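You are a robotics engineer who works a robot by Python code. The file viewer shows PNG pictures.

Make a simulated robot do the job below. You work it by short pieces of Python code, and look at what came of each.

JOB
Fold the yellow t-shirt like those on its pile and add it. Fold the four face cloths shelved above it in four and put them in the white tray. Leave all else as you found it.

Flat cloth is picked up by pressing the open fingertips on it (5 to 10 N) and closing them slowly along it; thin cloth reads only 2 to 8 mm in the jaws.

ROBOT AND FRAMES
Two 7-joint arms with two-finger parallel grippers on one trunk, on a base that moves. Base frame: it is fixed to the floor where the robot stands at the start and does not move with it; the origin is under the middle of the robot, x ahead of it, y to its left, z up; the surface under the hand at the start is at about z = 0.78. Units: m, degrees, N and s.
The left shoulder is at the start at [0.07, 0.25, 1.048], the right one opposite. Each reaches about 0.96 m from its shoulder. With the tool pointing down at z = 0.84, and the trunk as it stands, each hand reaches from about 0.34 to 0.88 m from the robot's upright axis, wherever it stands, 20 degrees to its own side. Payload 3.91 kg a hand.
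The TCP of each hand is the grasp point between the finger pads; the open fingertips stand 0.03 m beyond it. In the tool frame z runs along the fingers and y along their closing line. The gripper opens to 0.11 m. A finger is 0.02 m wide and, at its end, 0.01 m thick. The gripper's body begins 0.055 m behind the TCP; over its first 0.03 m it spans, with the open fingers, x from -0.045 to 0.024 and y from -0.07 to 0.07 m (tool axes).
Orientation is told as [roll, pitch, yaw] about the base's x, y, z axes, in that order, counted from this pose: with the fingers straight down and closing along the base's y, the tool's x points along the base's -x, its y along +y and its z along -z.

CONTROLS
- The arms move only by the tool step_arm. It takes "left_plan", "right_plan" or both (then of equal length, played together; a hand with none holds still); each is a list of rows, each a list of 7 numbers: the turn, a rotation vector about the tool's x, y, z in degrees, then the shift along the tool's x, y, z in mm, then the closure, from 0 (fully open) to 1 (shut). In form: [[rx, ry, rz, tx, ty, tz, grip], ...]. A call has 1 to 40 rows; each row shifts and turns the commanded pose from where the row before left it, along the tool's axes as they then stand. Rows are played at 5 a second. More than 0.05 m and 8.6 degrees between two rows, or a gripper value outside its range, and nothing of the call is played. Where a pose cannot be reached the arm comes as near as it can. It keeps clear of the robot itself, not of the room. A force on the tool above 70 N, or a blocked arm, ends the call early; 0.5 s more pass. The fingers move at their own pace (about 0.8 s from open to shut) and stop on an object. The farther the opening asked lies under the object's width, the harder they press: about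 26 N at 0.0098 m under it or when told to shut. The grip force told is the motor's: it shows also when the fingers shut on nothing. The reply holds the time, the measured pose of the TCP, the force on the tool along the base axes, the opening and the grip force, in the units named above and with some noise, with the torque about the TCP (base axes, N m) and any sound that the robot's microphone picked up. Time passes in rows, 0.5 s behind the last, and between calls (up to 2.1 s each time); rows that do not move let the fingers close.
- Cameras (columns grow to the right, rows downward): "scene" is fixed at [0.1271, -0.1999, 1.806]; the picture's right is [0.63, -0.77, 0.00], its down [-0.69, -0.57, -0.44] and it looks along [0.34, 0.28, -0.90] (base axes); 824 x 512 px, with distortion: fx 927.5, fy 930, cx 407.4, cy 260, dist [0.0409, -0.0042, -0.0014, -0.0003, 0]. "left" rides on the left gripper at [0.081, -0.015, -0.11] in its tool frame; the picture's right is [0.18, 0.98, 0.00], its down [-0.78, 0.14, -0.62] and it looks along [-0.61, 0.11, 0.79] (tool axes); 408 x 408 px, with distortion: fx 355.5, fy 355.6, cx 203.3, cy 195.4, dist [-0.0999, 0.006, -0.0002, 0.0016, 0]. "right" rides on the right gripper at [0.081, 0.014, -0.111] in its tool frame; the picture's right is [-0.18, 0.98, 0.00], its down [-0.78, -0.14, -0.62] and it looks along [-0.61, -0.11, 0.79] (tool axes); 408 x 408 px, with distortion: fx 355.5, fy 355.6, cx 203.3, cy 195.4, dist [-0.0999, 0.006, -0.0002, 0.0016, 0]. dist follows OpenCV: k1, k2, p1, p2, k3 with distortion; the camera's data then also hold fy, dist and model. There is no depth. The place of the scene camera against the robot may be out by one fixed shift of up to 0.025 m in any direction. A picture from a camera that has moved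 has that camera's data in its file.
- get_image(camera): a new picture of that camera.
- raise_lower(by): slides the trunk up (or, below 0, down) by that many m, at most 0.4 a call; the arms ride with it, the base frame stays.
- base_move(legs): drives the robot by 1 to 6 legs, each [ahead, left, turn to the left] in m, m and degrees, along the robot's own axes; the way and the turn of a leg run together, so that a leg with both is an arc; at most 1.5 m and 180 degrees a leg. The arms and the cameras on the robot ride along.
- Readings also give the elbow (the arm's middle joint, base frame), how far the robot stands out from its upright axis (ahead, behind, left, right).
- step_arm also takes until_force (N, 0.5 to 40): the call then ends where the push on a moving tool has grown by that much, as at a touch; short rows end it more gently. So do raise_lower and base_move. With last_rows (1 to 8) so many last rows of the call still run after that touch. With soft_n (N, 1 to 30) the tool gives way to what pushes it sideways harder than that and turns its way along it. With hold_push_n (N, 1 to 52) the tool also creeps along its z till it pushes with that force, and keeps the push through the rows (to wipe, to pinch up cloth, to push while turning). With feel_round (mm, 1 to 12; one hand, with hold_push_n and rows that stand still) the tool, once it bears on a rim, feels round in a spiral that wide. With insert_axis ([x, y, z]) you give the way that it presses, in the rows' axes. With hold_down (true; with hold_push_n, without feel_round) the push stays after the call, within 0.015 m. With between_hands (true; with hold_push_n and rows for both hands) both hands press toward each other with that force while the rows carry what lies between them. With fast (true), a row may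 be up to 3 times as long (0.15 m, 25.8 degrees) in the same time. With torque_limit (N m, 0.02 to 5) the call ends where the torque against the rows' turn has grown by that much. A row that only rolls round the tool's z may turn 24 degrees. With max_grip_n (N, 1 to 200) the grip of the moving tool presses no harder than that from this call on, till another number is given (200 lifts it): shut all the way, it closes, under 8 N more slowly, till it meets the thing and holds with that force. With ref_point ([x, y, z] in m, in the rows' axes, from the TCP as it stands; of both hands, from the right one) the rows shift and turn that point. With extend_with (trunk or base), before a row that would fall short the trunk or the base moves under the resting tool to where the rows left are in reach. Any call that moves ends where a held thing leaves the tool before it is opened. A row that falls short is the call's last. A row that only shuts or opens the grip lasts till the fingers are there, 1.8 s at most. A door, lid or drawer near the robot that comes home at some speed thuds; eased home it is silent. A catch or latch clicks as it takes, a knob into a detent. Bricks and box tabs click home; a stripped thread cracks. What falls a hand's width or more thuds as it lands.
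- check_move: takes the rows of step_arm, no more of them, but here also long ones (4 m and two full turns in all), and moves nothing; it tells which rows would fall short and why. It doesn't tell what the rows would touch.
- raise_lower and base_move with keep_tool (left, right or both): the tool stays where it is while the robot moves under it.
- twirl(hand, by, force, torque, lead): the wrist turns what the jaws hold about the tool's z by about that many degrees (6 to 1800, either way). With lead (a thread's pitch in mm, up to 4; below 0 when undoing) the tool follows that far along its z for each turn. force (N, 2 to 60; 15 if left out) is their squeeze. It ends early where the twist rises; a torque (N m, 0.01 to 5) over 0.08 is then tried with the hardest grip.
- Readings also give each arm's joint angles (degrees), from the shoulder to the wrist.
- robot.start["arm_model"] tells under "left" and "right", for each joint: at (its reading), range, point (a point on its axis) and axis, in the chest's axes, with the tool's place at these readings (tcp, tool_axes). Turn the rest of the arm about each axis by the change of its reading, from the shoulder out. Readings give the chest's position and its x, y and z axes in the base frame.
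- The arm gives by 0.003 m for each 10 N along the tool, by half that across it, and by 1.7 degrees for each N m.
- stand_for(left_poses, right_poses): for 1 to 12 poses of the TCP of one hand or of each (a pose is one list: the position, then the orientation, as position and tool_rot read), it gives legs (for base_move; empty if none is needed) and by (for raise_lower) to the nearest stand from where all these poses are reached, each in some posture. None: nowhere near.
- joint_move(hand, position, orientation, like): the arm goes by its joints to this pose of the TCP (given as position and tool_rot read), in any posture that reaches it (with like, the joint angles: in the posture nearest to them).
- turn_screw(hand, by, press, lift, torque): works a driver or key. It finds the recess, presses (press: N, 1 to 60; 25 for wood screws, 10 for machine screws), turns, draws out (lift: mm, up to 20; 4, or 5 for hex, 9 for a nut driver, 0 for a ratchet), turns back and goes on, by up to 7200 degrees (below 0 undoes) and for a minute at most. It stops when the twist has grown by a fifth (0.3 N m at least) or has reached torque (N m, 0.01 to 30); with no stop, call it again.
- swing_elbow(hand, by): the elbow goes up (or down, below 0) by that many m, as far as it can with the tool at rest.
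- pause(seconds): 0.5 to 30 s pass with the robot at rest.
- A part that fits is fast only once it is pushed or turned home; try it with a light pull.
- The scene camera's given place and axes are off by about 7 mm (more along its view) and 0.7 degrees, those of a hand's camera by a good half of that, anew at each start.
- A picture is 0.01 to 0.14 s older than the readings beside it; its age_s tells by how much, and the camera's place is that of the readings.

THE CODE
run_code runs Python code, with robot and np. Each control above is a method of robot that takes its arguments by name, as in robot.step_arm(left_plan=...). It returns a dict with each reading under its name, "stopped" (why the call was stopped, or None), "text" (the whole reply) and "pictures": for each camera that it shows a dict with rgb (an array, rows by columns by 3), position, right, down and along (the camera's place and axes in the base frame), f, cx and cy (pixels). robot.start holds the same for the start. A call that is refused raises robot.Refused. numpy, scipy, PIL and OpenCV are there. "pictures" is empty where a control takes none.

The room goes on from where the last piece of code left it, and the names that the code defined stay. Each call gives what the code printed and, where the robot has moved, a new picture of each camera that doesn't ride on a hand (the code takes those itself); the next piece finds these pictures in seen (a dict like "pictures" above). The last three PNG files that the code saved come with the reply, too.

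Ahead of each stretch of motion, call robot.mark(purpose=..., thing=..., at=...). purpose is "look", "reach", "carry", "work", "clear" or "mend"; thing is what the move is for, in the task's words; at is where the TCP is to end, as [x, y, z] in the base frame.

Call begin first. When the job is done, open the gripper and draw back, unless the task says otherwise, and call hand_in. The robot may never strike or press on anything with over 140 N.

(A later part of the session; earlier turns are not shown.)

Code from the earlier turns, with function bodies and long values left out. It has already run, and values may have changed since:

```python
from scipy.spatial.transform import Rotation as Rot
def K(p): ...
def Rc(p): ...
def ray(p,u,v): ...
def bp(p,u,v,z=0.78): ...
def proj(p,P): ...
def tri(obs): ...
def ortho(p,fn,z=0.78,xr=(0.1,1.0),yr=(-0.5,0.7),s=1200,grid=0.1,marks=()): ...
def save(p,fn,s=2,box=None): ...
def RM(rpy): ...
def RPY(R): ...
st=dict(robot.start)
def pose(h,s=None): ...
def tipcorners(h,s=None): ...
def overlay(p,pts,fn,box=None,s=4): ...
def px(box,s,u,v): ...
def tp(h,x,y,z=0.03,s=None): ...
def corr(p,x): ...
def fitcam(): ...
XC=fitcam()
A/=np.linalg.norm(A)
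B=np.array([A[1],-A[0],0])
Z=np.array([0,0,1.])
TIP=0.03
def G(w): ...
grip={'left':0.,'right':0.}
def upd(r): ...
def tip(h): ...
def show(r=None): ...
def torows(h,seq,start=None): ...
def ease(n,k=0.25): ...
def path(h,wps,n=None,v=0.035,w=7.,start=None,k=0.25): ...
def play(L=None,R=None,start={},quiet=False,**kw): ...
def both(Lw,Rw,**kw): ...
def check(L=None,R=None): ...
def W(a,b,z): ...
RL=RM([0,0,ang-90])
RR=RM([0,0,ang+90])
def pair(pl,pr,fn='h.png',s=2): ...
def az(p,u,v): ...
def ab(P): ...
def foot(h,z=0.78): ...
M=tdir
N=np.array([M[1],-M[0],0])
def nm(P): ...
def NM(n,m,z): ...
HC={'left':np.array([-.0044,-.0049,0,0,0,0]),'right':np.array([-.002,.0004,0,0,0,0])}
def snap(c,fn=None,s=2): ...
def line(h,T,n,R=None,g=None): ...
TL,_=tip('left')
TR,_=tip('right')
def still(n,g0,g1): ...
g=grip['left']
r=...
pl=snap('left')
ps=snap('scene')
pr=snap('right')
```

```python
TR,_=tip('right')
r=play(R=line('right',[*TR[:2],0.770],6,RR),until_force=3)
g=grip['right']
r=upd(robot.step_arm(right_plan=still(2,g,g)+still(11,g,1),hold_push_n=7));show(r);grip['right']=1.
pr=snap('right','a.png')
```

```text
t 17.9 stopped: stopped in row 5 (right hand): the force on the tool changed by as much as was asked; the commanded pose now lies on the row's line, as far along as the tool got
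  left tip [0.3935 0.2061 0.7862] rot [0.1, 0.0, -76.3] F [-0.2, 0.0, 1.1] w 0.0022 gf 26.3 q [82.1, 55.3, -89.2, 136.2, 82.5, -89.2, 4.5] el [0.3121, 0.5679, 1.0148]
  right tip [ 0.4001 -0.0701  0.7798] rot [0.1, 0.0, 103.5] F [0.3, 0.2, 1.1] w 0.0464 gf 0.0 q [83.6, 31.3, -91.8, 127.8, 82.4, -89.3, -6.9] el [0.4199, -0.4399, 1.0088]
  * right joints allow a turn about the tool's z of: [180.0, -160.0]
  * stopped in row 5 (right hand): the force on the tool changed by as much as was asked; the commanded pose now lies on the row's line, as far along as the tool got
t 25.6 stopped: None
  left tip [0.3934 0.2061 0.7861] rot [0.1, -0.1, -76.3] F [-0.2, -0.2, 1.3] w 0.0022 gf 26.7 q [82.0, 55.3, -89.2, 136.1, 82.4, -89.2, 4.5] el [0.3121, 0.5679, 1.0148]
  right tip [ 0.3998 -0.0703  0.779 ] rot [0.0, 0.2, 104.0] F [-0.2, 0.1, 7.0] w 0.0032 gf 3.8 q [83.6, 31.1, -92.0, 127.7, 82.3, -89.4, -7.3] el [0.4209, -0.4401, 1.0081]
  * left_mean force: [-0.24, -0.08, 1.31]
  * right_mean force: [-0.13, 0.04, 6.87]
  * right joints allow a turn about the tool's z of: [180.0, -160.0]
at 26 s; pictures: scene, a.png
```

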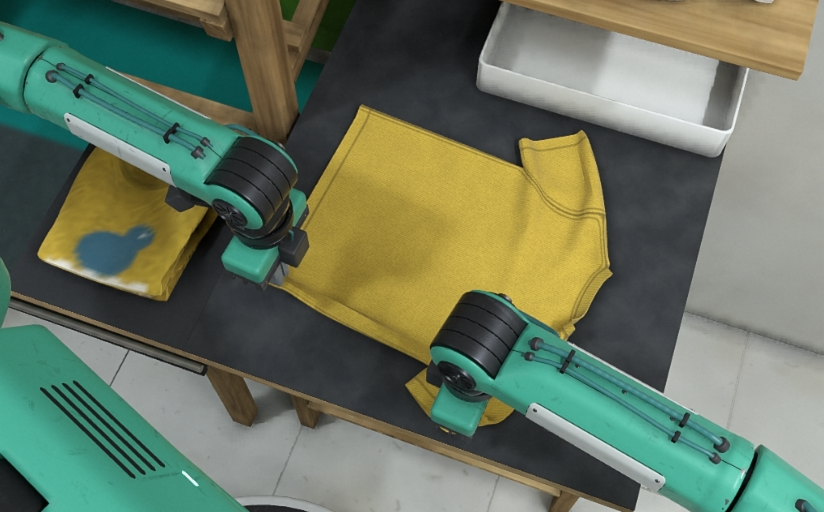

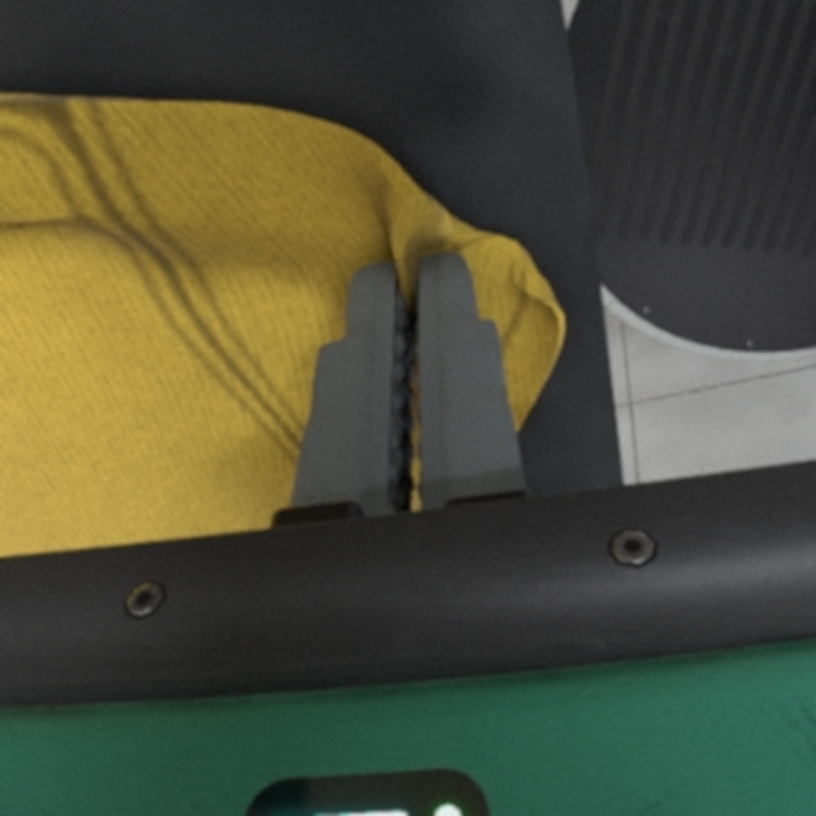

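```python
robot.mark(purpose='work',thing='yellow t-shirt: lift near side and draw the shirt out from under the shelf',at=(tip('left')[0]+[0,0,0.055]).tolist())
TL,_=tip('left');TR,_=tip('right')
L,R=both([(TL+[0,0,0.02]-0.008*A,RL,1.)],[(TR+[0,0,0.027]-0.012*A+0.01*B,RR,1.)],v=0.008)
L=[(L[0][0]*0+TL,RL,1.)]+L;R=[(TR,RR,1.)]+R
r=play(L,R)
pl=snap('left');pr=snap('right');pair(pl,pr);ps=snap('scene');_=ortho(ps,'o.png',xr=(0.2,0.9),yr=(-0.35,0.45),s=1400)
```

```text
t 27.1 stopped: None
  left tip [0.3866 0.2045 0.8053] rot [0.1, -0.1, -76.4] F [-0.1, -0.7, 0.1] w 0.0022 gf 26.3 q [83.8, 55.4, -87.5, 137.7, 85.4, -90.8, 5.7] el [0.3121, 0.5681, 1.023]
  right tip [ 0.3906 -0.0819  0.8039] rot [-0.1, 0.1, 103.7] F [0.5, 0.8, -0.3] w 0.0031 gf 2.6 q [85.5, 33.1, -89.7, 130.7, 85.4, -90.8, -6.2] el [0.4149, -0.4521, 1.022]
  * left joints allow a turn about the tool's z of: [170.0, -160.0]
  * right joints allow a turn about the tool's z of: [180.0, -160.0]
at 28 s; pictures: scene, h.png, o.png
```

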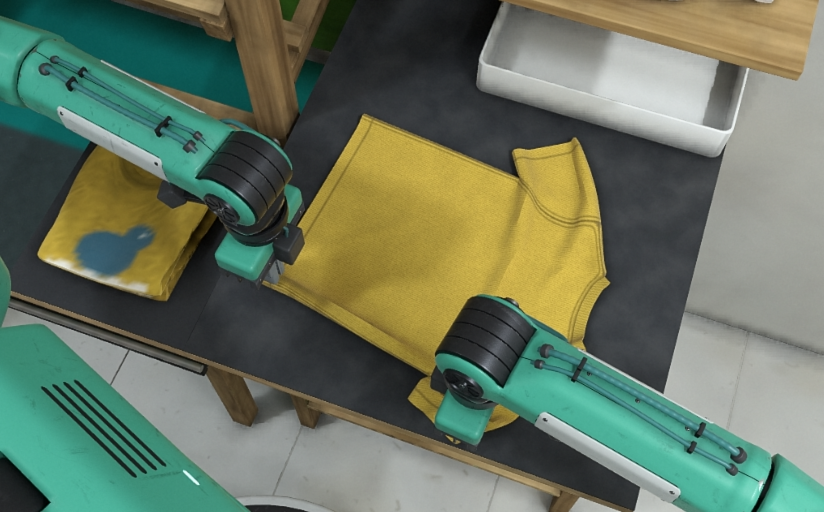

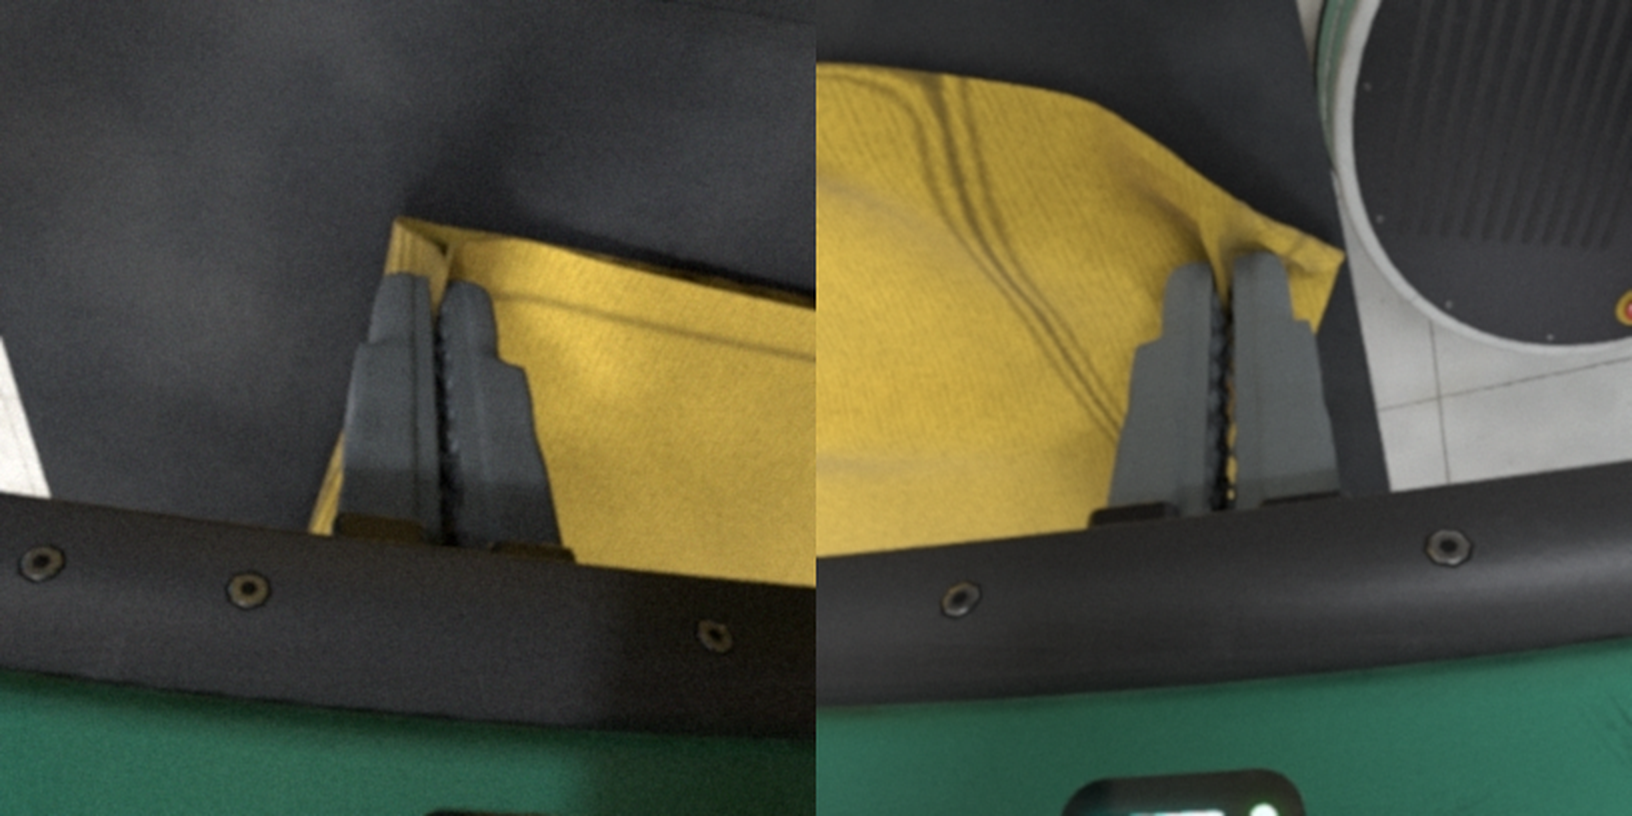

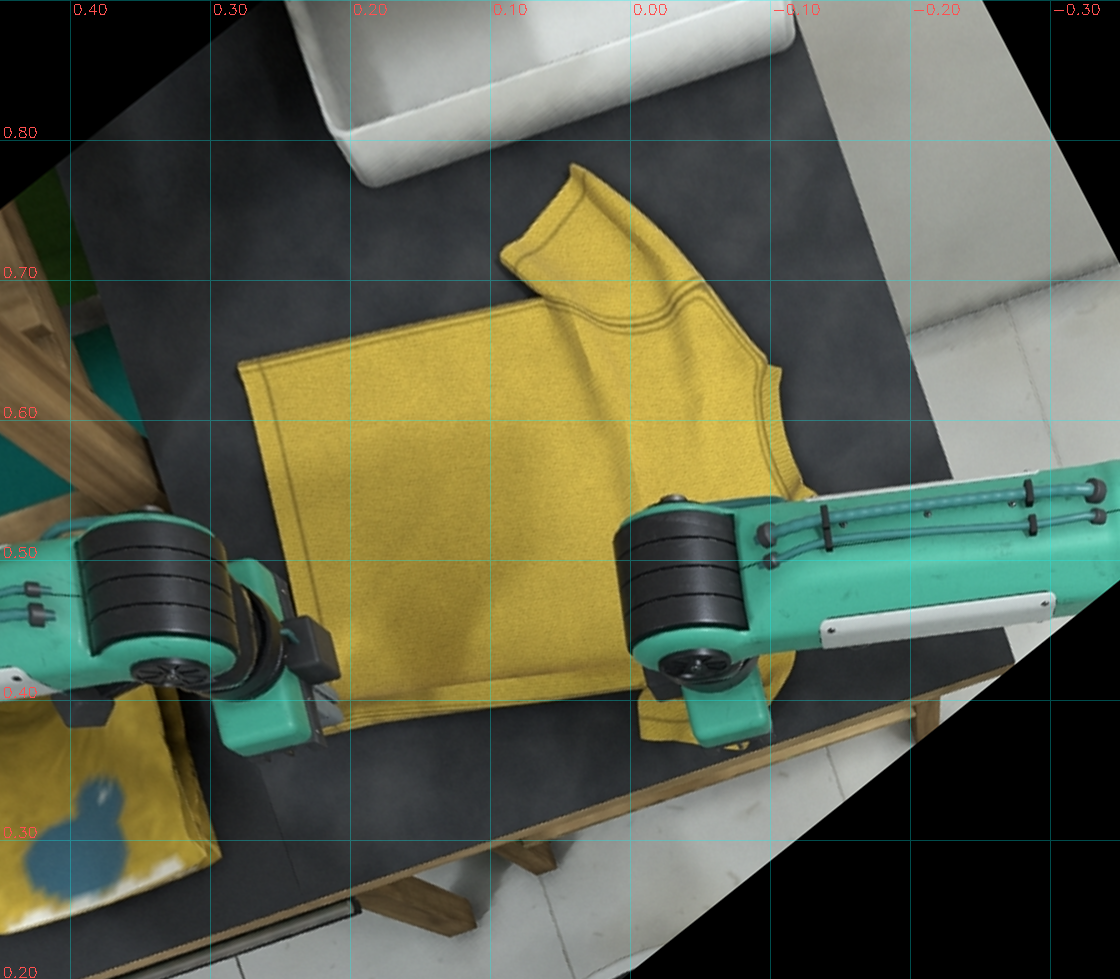

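```python
robot.mark(purpose='work',thing='yellow t-shirt: draw it out from under the shelf',at=NM(0.315,0.07,0.835).tolist())
r=upd(robot.base_move(legs=[[-0.088,-0.073,6.5]],until_force=15));show(r);print(st['robot x, y, heading'])
def orthoT(p,fn,z=0.78,nr=(0.2,0.9),mr=(-0.5,0.45),s=1400,grid=0.05,marks=()):
    q=dict(p);Tm=np.array([N,M,Z])
    for k in('position','right','down','along'): q[k]=Tm@np.array(p[k])
    return ortho(q,fn,z,nr,mr,s,grid,marks)
pl=snap('left');pr=snap('right');pair(pl,pr);ps=snap('scene','s.png');print(ps['raw']['position'],ps['raw']['along'])
_=orthoT(ps,'o.png');print(nm(tip('left')[0]),nm(tip('right')[0]))
```

```text
t 30.3 stopped: None
  left tip [0.2782 0.1693 0.8056] rot [0.1, -0.1, -69.8] F [0.4, -0.9, 0.1] w 0.0022 gf 25.4 q [83.8, 55.4, -87.5, 137.6, 85.4, -90.8, 5.7] el [0.1629, 0.522, 1.023]
  right tip [ 0.3154 -0.1151  0.8038] rot [-0.1, 0.1, 110.3] F [0.1, 0.9, 0.0] w 0.0031 gf 2.5 q [85.6, 33.2, -89.7, 130.6, 85.5, -90.9, -6.3] el [0.3821, -0.4791, 1.0219]
[-0.0818, -0.0751, 6.4]
[ 0.1271 -0.1999  1.806 ] [ 0.343   0.2801 -0.8966]
[0.318 0.071 0.806] [ 0.261 -0.211  0.804]
at 31 s; pictures: scene, h.png, s.png, o.png
```

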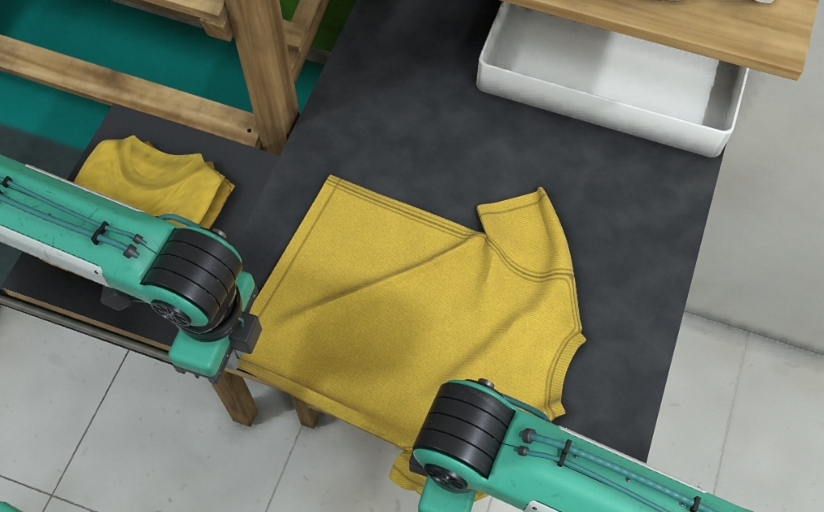

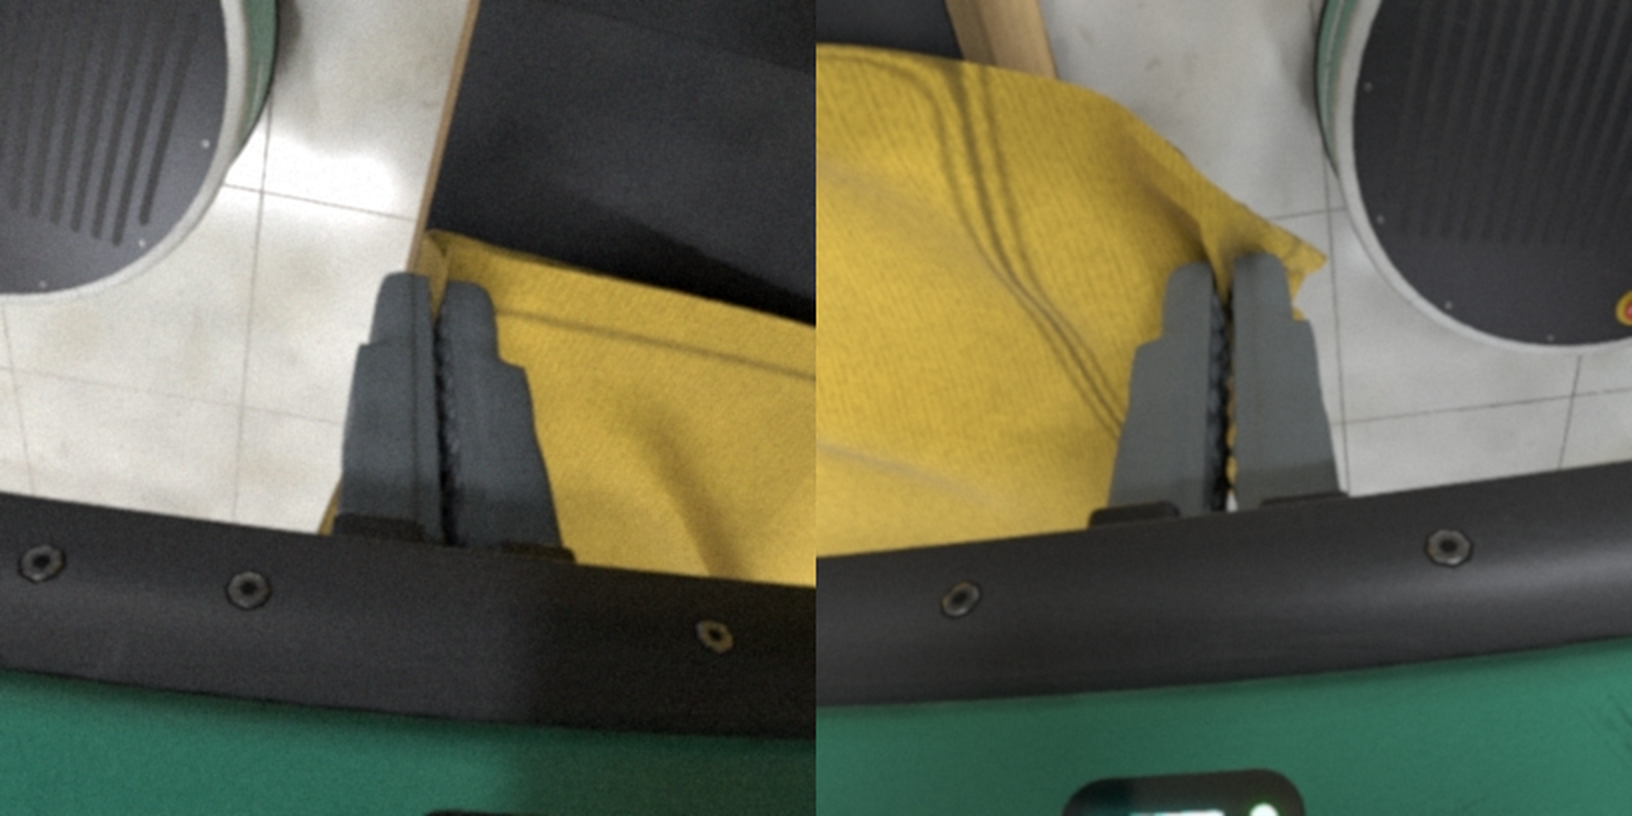

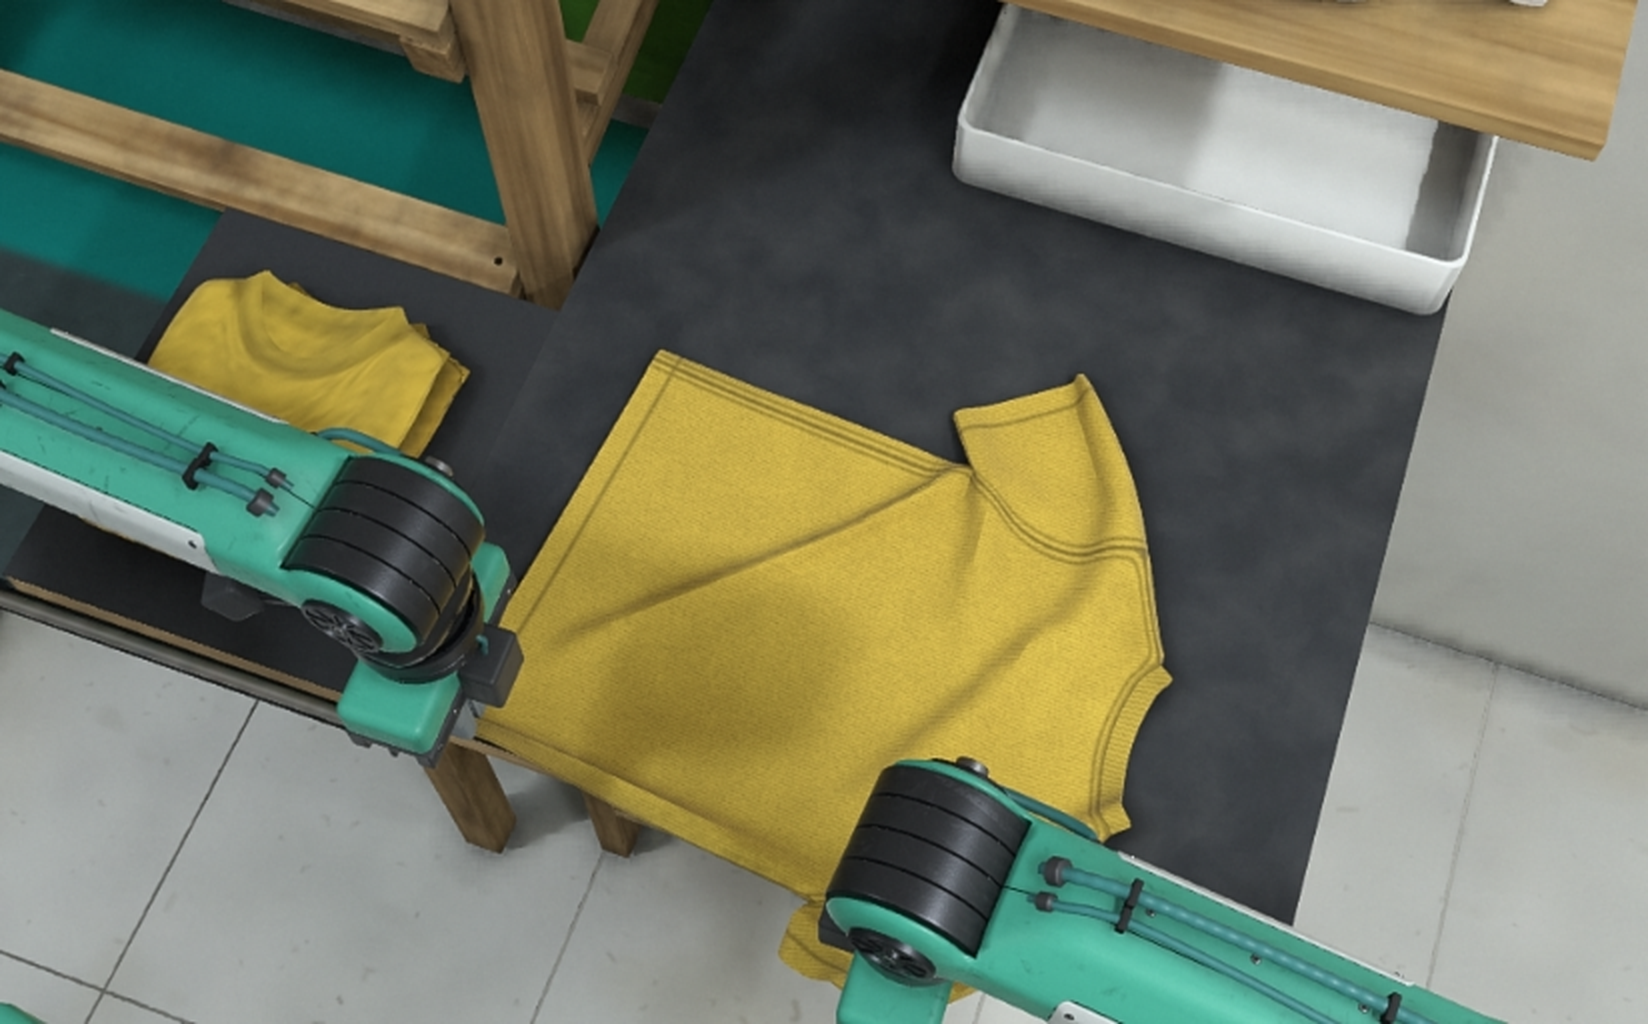

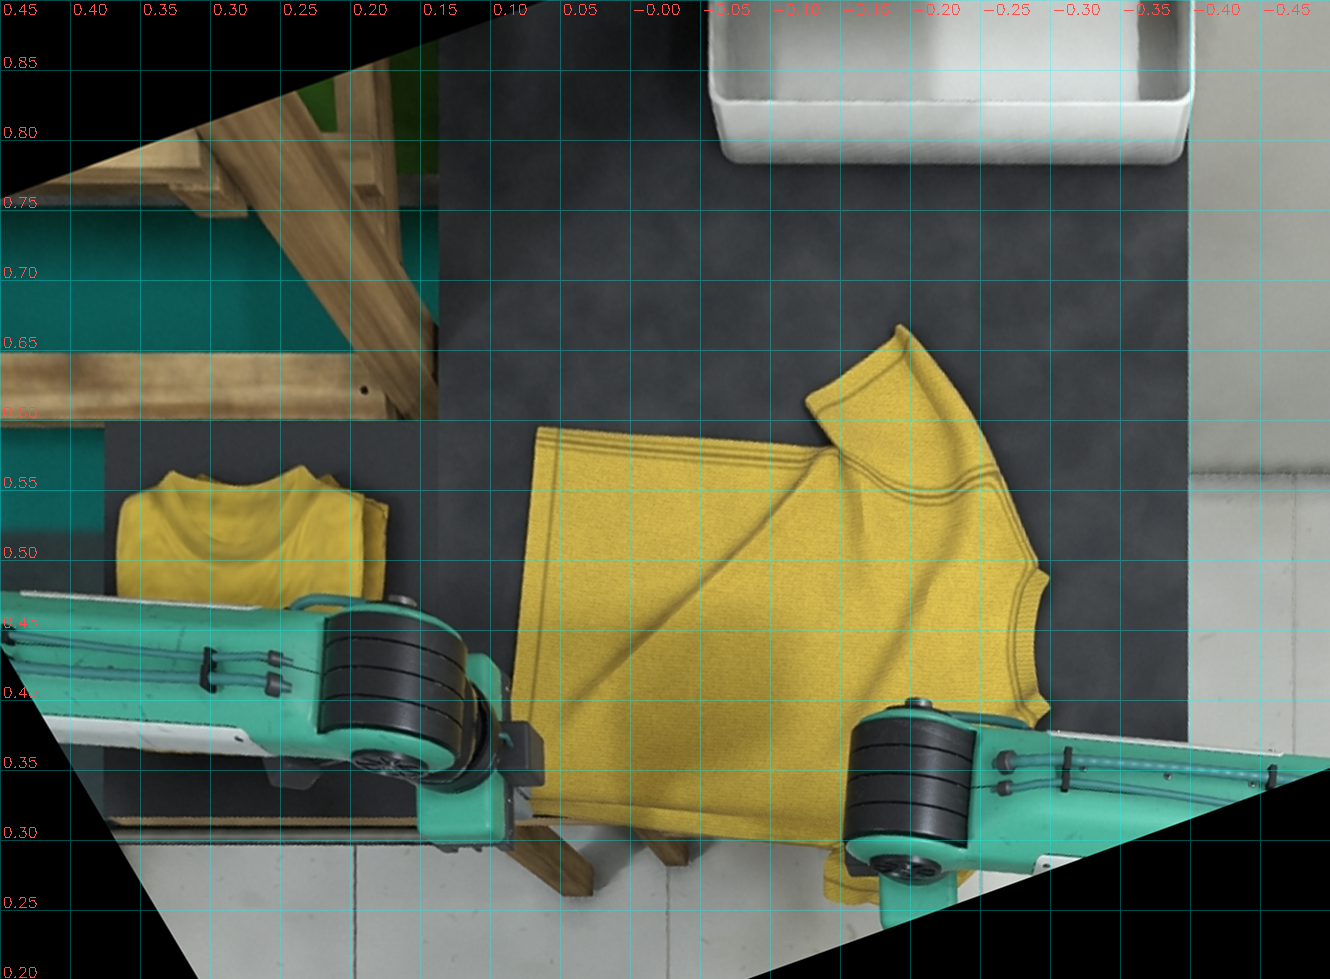

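```python
def rot(ax,deg): return Rot.from_rotvec(np.array(ax,float)*np.radians(deg)).as_matrix()
ZC={'left':0.786,'right':0.7795}
def arc(h,pivot,d,r_top,r_end,h_end,tilt0,tilt1,Rbase,n,shift=np.zeros(3)):
    """swing the held tip over the line through pivot; d = horizontal direction of the fold"""
    T0,_=tip(h);ax=np.cross(Z,d);rel=T0-pivot;lat=(rel@ax)*ax
    x0,z0=rel@d,rel[2];r0=np.hypot(x0,z0);th0=np.arctan2(z0,x0);th1=np.arcsin(h_end/r_end)
    out=[]
    for u in ease(n):
        th=th0+(th1-th0)*u
        r=np.interp(th,[th1,np.pi/2,th0],[r_end,r_top,r0]);r-=0.04*r_top*abs(np.sin(2*th))*min(1,4*u*(1-u)*2)
        out.append((pivot+lat+shift*u+r*(np.cos(th)*d+np.sin(th)*Z),rot(ax,tilt0+(tilt1-tilt0)*u)@Rbase,1.))
    return out
yawT=np.degrees(np.arctan2(N[1],N[0]))
RL=RM([0,0,yawT-89]);RR=RM([0,0,yawT+91])
L=arc('left',NM(0.363,0.07,ZC['left']),N,0.046,0.046,0.016,0,40,RL,14)
R=arc('right',NM(0.355,-0.21,ZC['right']),N,0.088,0.092,0.02,0,40,RR,14)
print(nm(L[-1][0]),nm(R[-1][0]));c=robot.check_move(left_plan=torows('left',L),right_plan=torows('right',R))['text'];print(c)
if 'every row' in c:
    robot.mark(purpose='work',thing='yellow t-shirt: fold near side in',at=(L[-1][0]-L[-1][1][:,2]*TIP).tolist())
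    r=play(L,R)
    pl=snap('left');pr=snap('right');pair(pl,pr);ps=snap('scene');_=orthoT(ps,'o.png')
```

```text
[0.406 0.071 0.802] [ 0.445 -0.211  0.8  ]
every row is in reach
t 33.9 stopped: None
  left tip [0.3615 0.1984 0.8024] rot [-39.7, 0.7, -70.5] F [1.0, -0.8, 0.2] w 0.0022 gf 26.5 q [79.9, 46.3, -86.9, 97.1, 118.3, -104.1, -22.6] el [0.212, 0.4851, 0.9987]
  right tip [ 0.4891 -0.0551  0.7996] rot [39.7, -0.6, 109.4] F [0.4, 0.7, -0.3] w 0.0031 gf 2.7 q [90.6, 8.7, -104.1, 62.3, 123.0, -108.0, -48.9] el [0.4171, -0.313, 1.048]
  * left joints allow a turn about the tool's z of: [150.0, -220.0]
  * right joints allow a turn about the tool's z of: [240.0, -120.0]
at 34 s; pictures: scene, h.png, o.png
```

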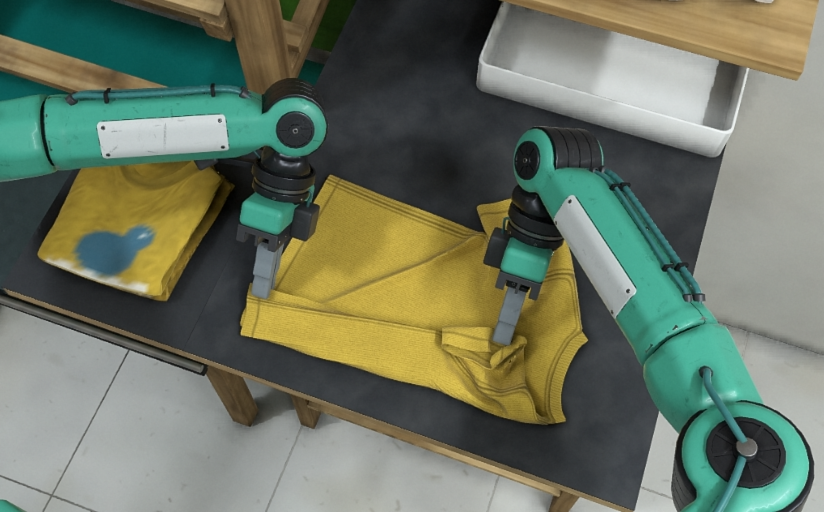

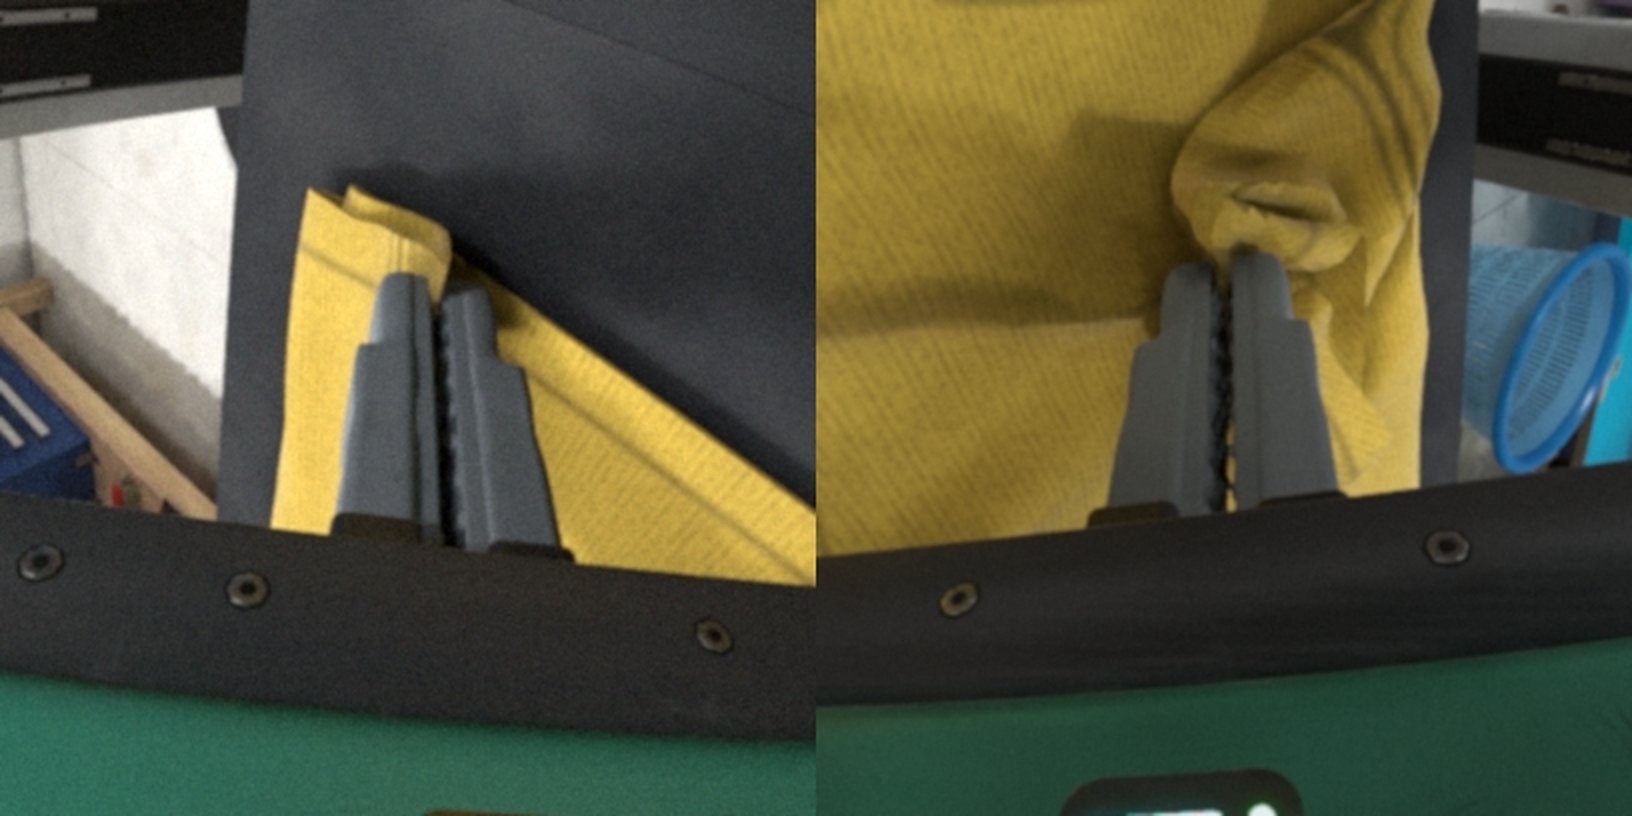

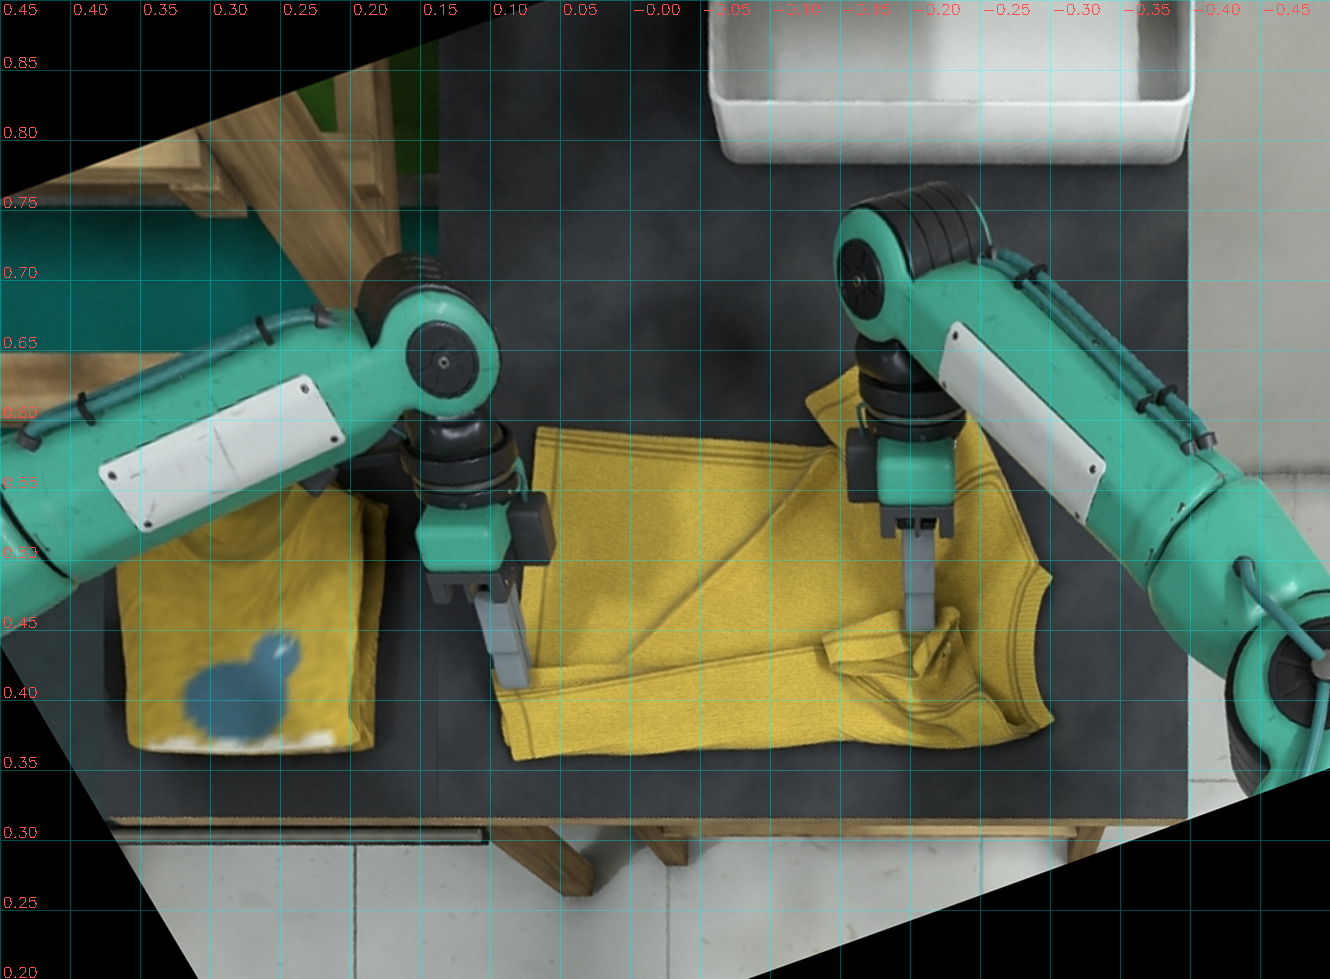

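```python
def shelfclear(seq):
    return round(min(-(0.7527*((T-0.22*R[:,2])@N-0.047)+0.6584*((T-0.22*R[:,2])[2]-1.795))-0.072 for T,R,g in seq),3)
TL,Rl=tip('left');TR,Rr=tip('right')
robot.mark(purpose='clear',thing='yellow t-shirt: near side',at=(TL-0.05*Rl[:,2]).tolist())
L=[(TL+[0,0,0.002],Rl,G(0.012)),(TL-0.004*Rl[:,2]+[0,0,0.003],Rl,G(0.022)),(TL-0.01*Rl[:,2]+[0,0,0.003],Rl,G(0.026))]
R=[(TR+[0,0,0.002],Rr,G(0.012)),(TR-0.004*Rr[:,2]+[0,0,0.003],Rr,G(0.022)),(TR-0.01*Rr[:,2]+[0,0,0.003],Rr,G(0.028))]
Lw=[(NM(0.445,0.068,0.825),rot(M,33)@RL,G(0.032)),(NM(0.569,0.05,0.808),RL,G(0.032))]
Rw=[(NM(0.485,-0.208,0.817),rot(M,30)@RR,G(0.04)),(NM(0.62,-0.19,0.80),RR,G(0.04))]
L2=path('left',Lw,n=11,start=L[-1]);R2=path('right',Rw,n=11,start=R[-1])
print(shelfclear(R+R2));check(L+L2,R+R2)
robot.mark(purpose='reach',thing='yellow t-shirt: far hem corner and far sleeve',at=NM(0.569,0.05,0.816).tolist())
r=play(L+L2,R+R2)
pl=snap('left');pr=snap('right');ps=snap('scene');_=orthoT(ps,'o.png')
overlay(pl,foot('left',0.786),'a.png',None,2);overlay(pr,foot('right',0.781),'b.png',None,2)
```

```text
0.007
every row is in reach
t 37.4 stopped: None
  left tip [0.5232 0.2308 0.807 ] rot [-0.5, 0.1, -70.0] F [0.1, -0.1, 0.0] w 0.0325 gf 0.0 q [87.5, 42.4, -88.3, 92.1, 88.3, -90.2, -26.9] el [0.2361, 0.4671, 1.031]
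  right tip [0.6484 0.0201 0.7998] rot [0.4, 0.2, 109.9] F [0.1, -0.4, 0.0] w 0.0411 gf 0.2 q [95.2, 1.5, -106.0, 50.3, 104.2, -81.4, -56.3] el [0.412, -0.264, 1.0751]
  * left joints allow a turn about the tool's z of: [140.0, -200.0]
  * right joints allow a turn about the tool's z of: [230.0, -110.0]
at 37 s; pictures: scene, o.png, a.png, b.png
```

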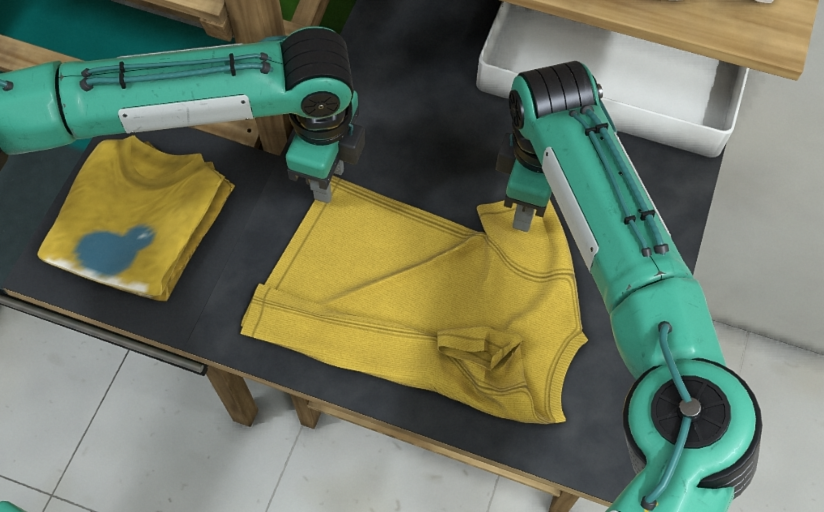

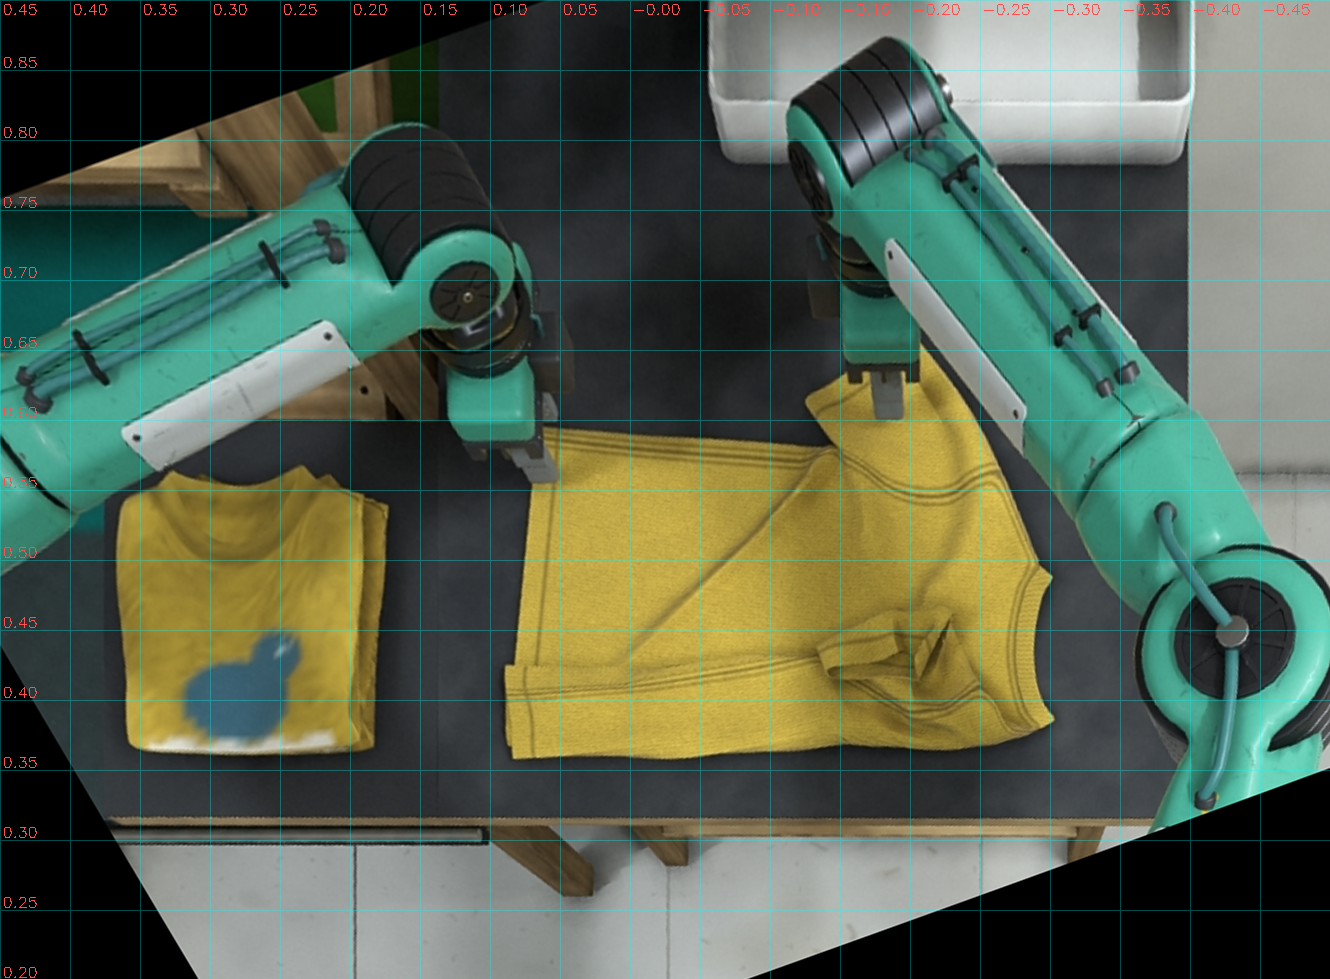

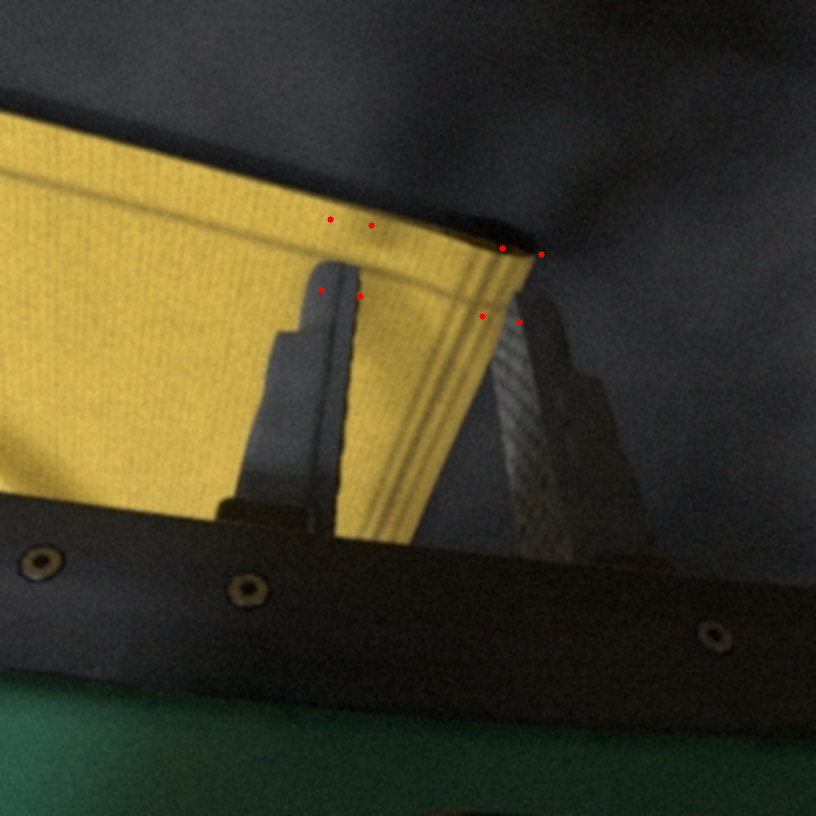

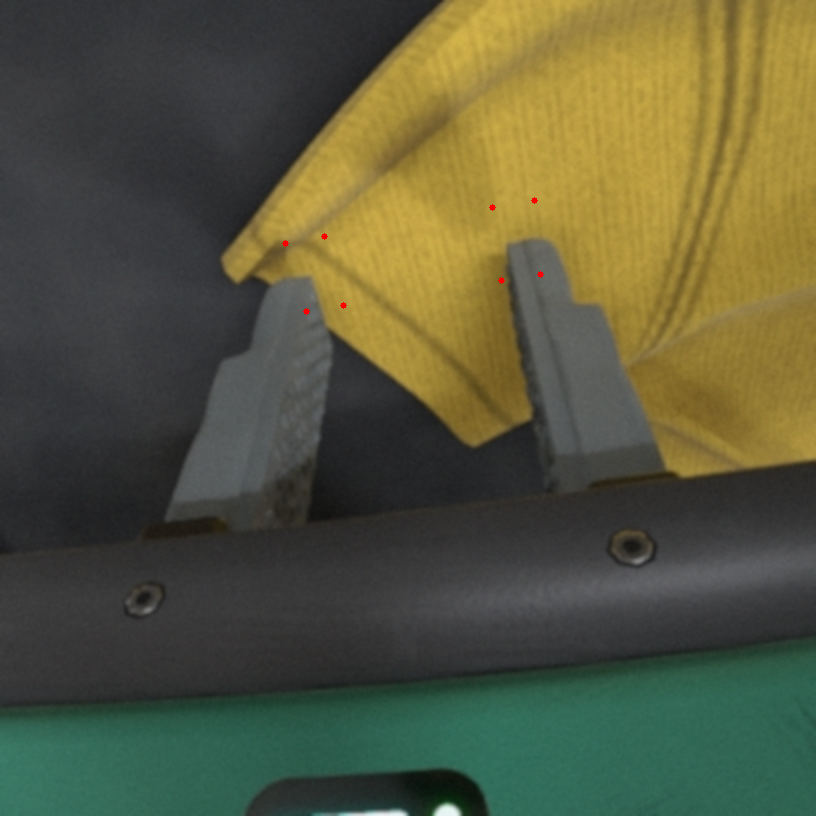

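```python
def pinch(t,push=7,depth=0.008,keep=None,nd=6,quiet=False):
    """t: {hand:(tip at contact, R)}; keep: {hand: direction the hand drifts while closing}"""
    hs=list(t);pl_={}
    for h in hs:
        T,R=t[h];T=np.array(T,float)
        pl_[h]=path(h,[(T+[0,0,0.006],R,None),(T-[0,0,depth],R,None)],n=nd,k=0)
    r=play(pl_.get('left'),pl_.get('right'),until_force=3,quiet=True)
    print('touch',{h:nm(tip(h)[0]).tolist() for h in hs},r['stopped'])
    w0={h:0.11*(1-grip[h]) for h in hs};n=int(np.ceil((max(w0.values())-0.011)/0.0045))
    a={}
    for h in hs:
        ws=np.r_[w0[h],w0[h],np.linspace(w0[h],0.011,n+1)[1:],0,0];R=pose(h)[1];rows=[];prev=w0[h]
        for w in ws:
            d=np.zeros(3) if not keep or h not in keep else R.T@np.array(keep[h])*(prev-max(w,0.004))/2*1000
            prev=max(w,0.004);rows.append([0,0,0,float(d[0]),float(d[1]),0,G(w)])
        a[h+'_plan']=rows;grip[h]=1.
    r=upd(robot.step_arm(hold_push_n=push,**a))
    if not quiet: show(r)
    return r
r=pinch({'left':(NM(0.565,0.046,0.786),RL),'right':(NM(0.618,-0.195,0.780),RR)},keep={'left':-N,'right':-N})
pl=snap('left');pr=snap('right');pair(pl,pr);print(nm(tip('left')[0]),nm(tip('right')[0]))
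```

```text
touch {'left': [0.565, 0.046, 0.787], 'right': [0.618, -0.195, 0.78]} stopped in row 6 (left hand): the force on the tool changed by as much as was asked; the commanded pose now lies on the row's line, as far along as the tool got
t 41.6 stopped: None
  left tip [0.5078 0.222  0.7864] rot [0.4, -0.2, -70.2] F [3.2, 1.4, 6.2] w 0.0029 gf 3.1 q [85.2, 43.5, -88.4, 95.9, 85.9, -88.3, -24.3] el [0.23, 0.4719, 1.0188]
  right tip [0.6322 0.0095 0.7788] rot [-0.4, -0.4, 109.8] F [3.8, 1.6, 7.7] w 0.0027 gf 6.7 q [94.1, 5.4, -105.7, 58.0, 101.6, -78.6, -52.3] el [0.4151, -0.29, 1.067]
  * left joints allow a turn about the tool's z of: [140.0, -190.0]
  * right joints allow a turn about the tool's z of: [230.0, -120.0]
[0.552 0.046 0.786] [ 0.602 -0.195  0.779]
at 42 s; pictures: scene, h.png
```

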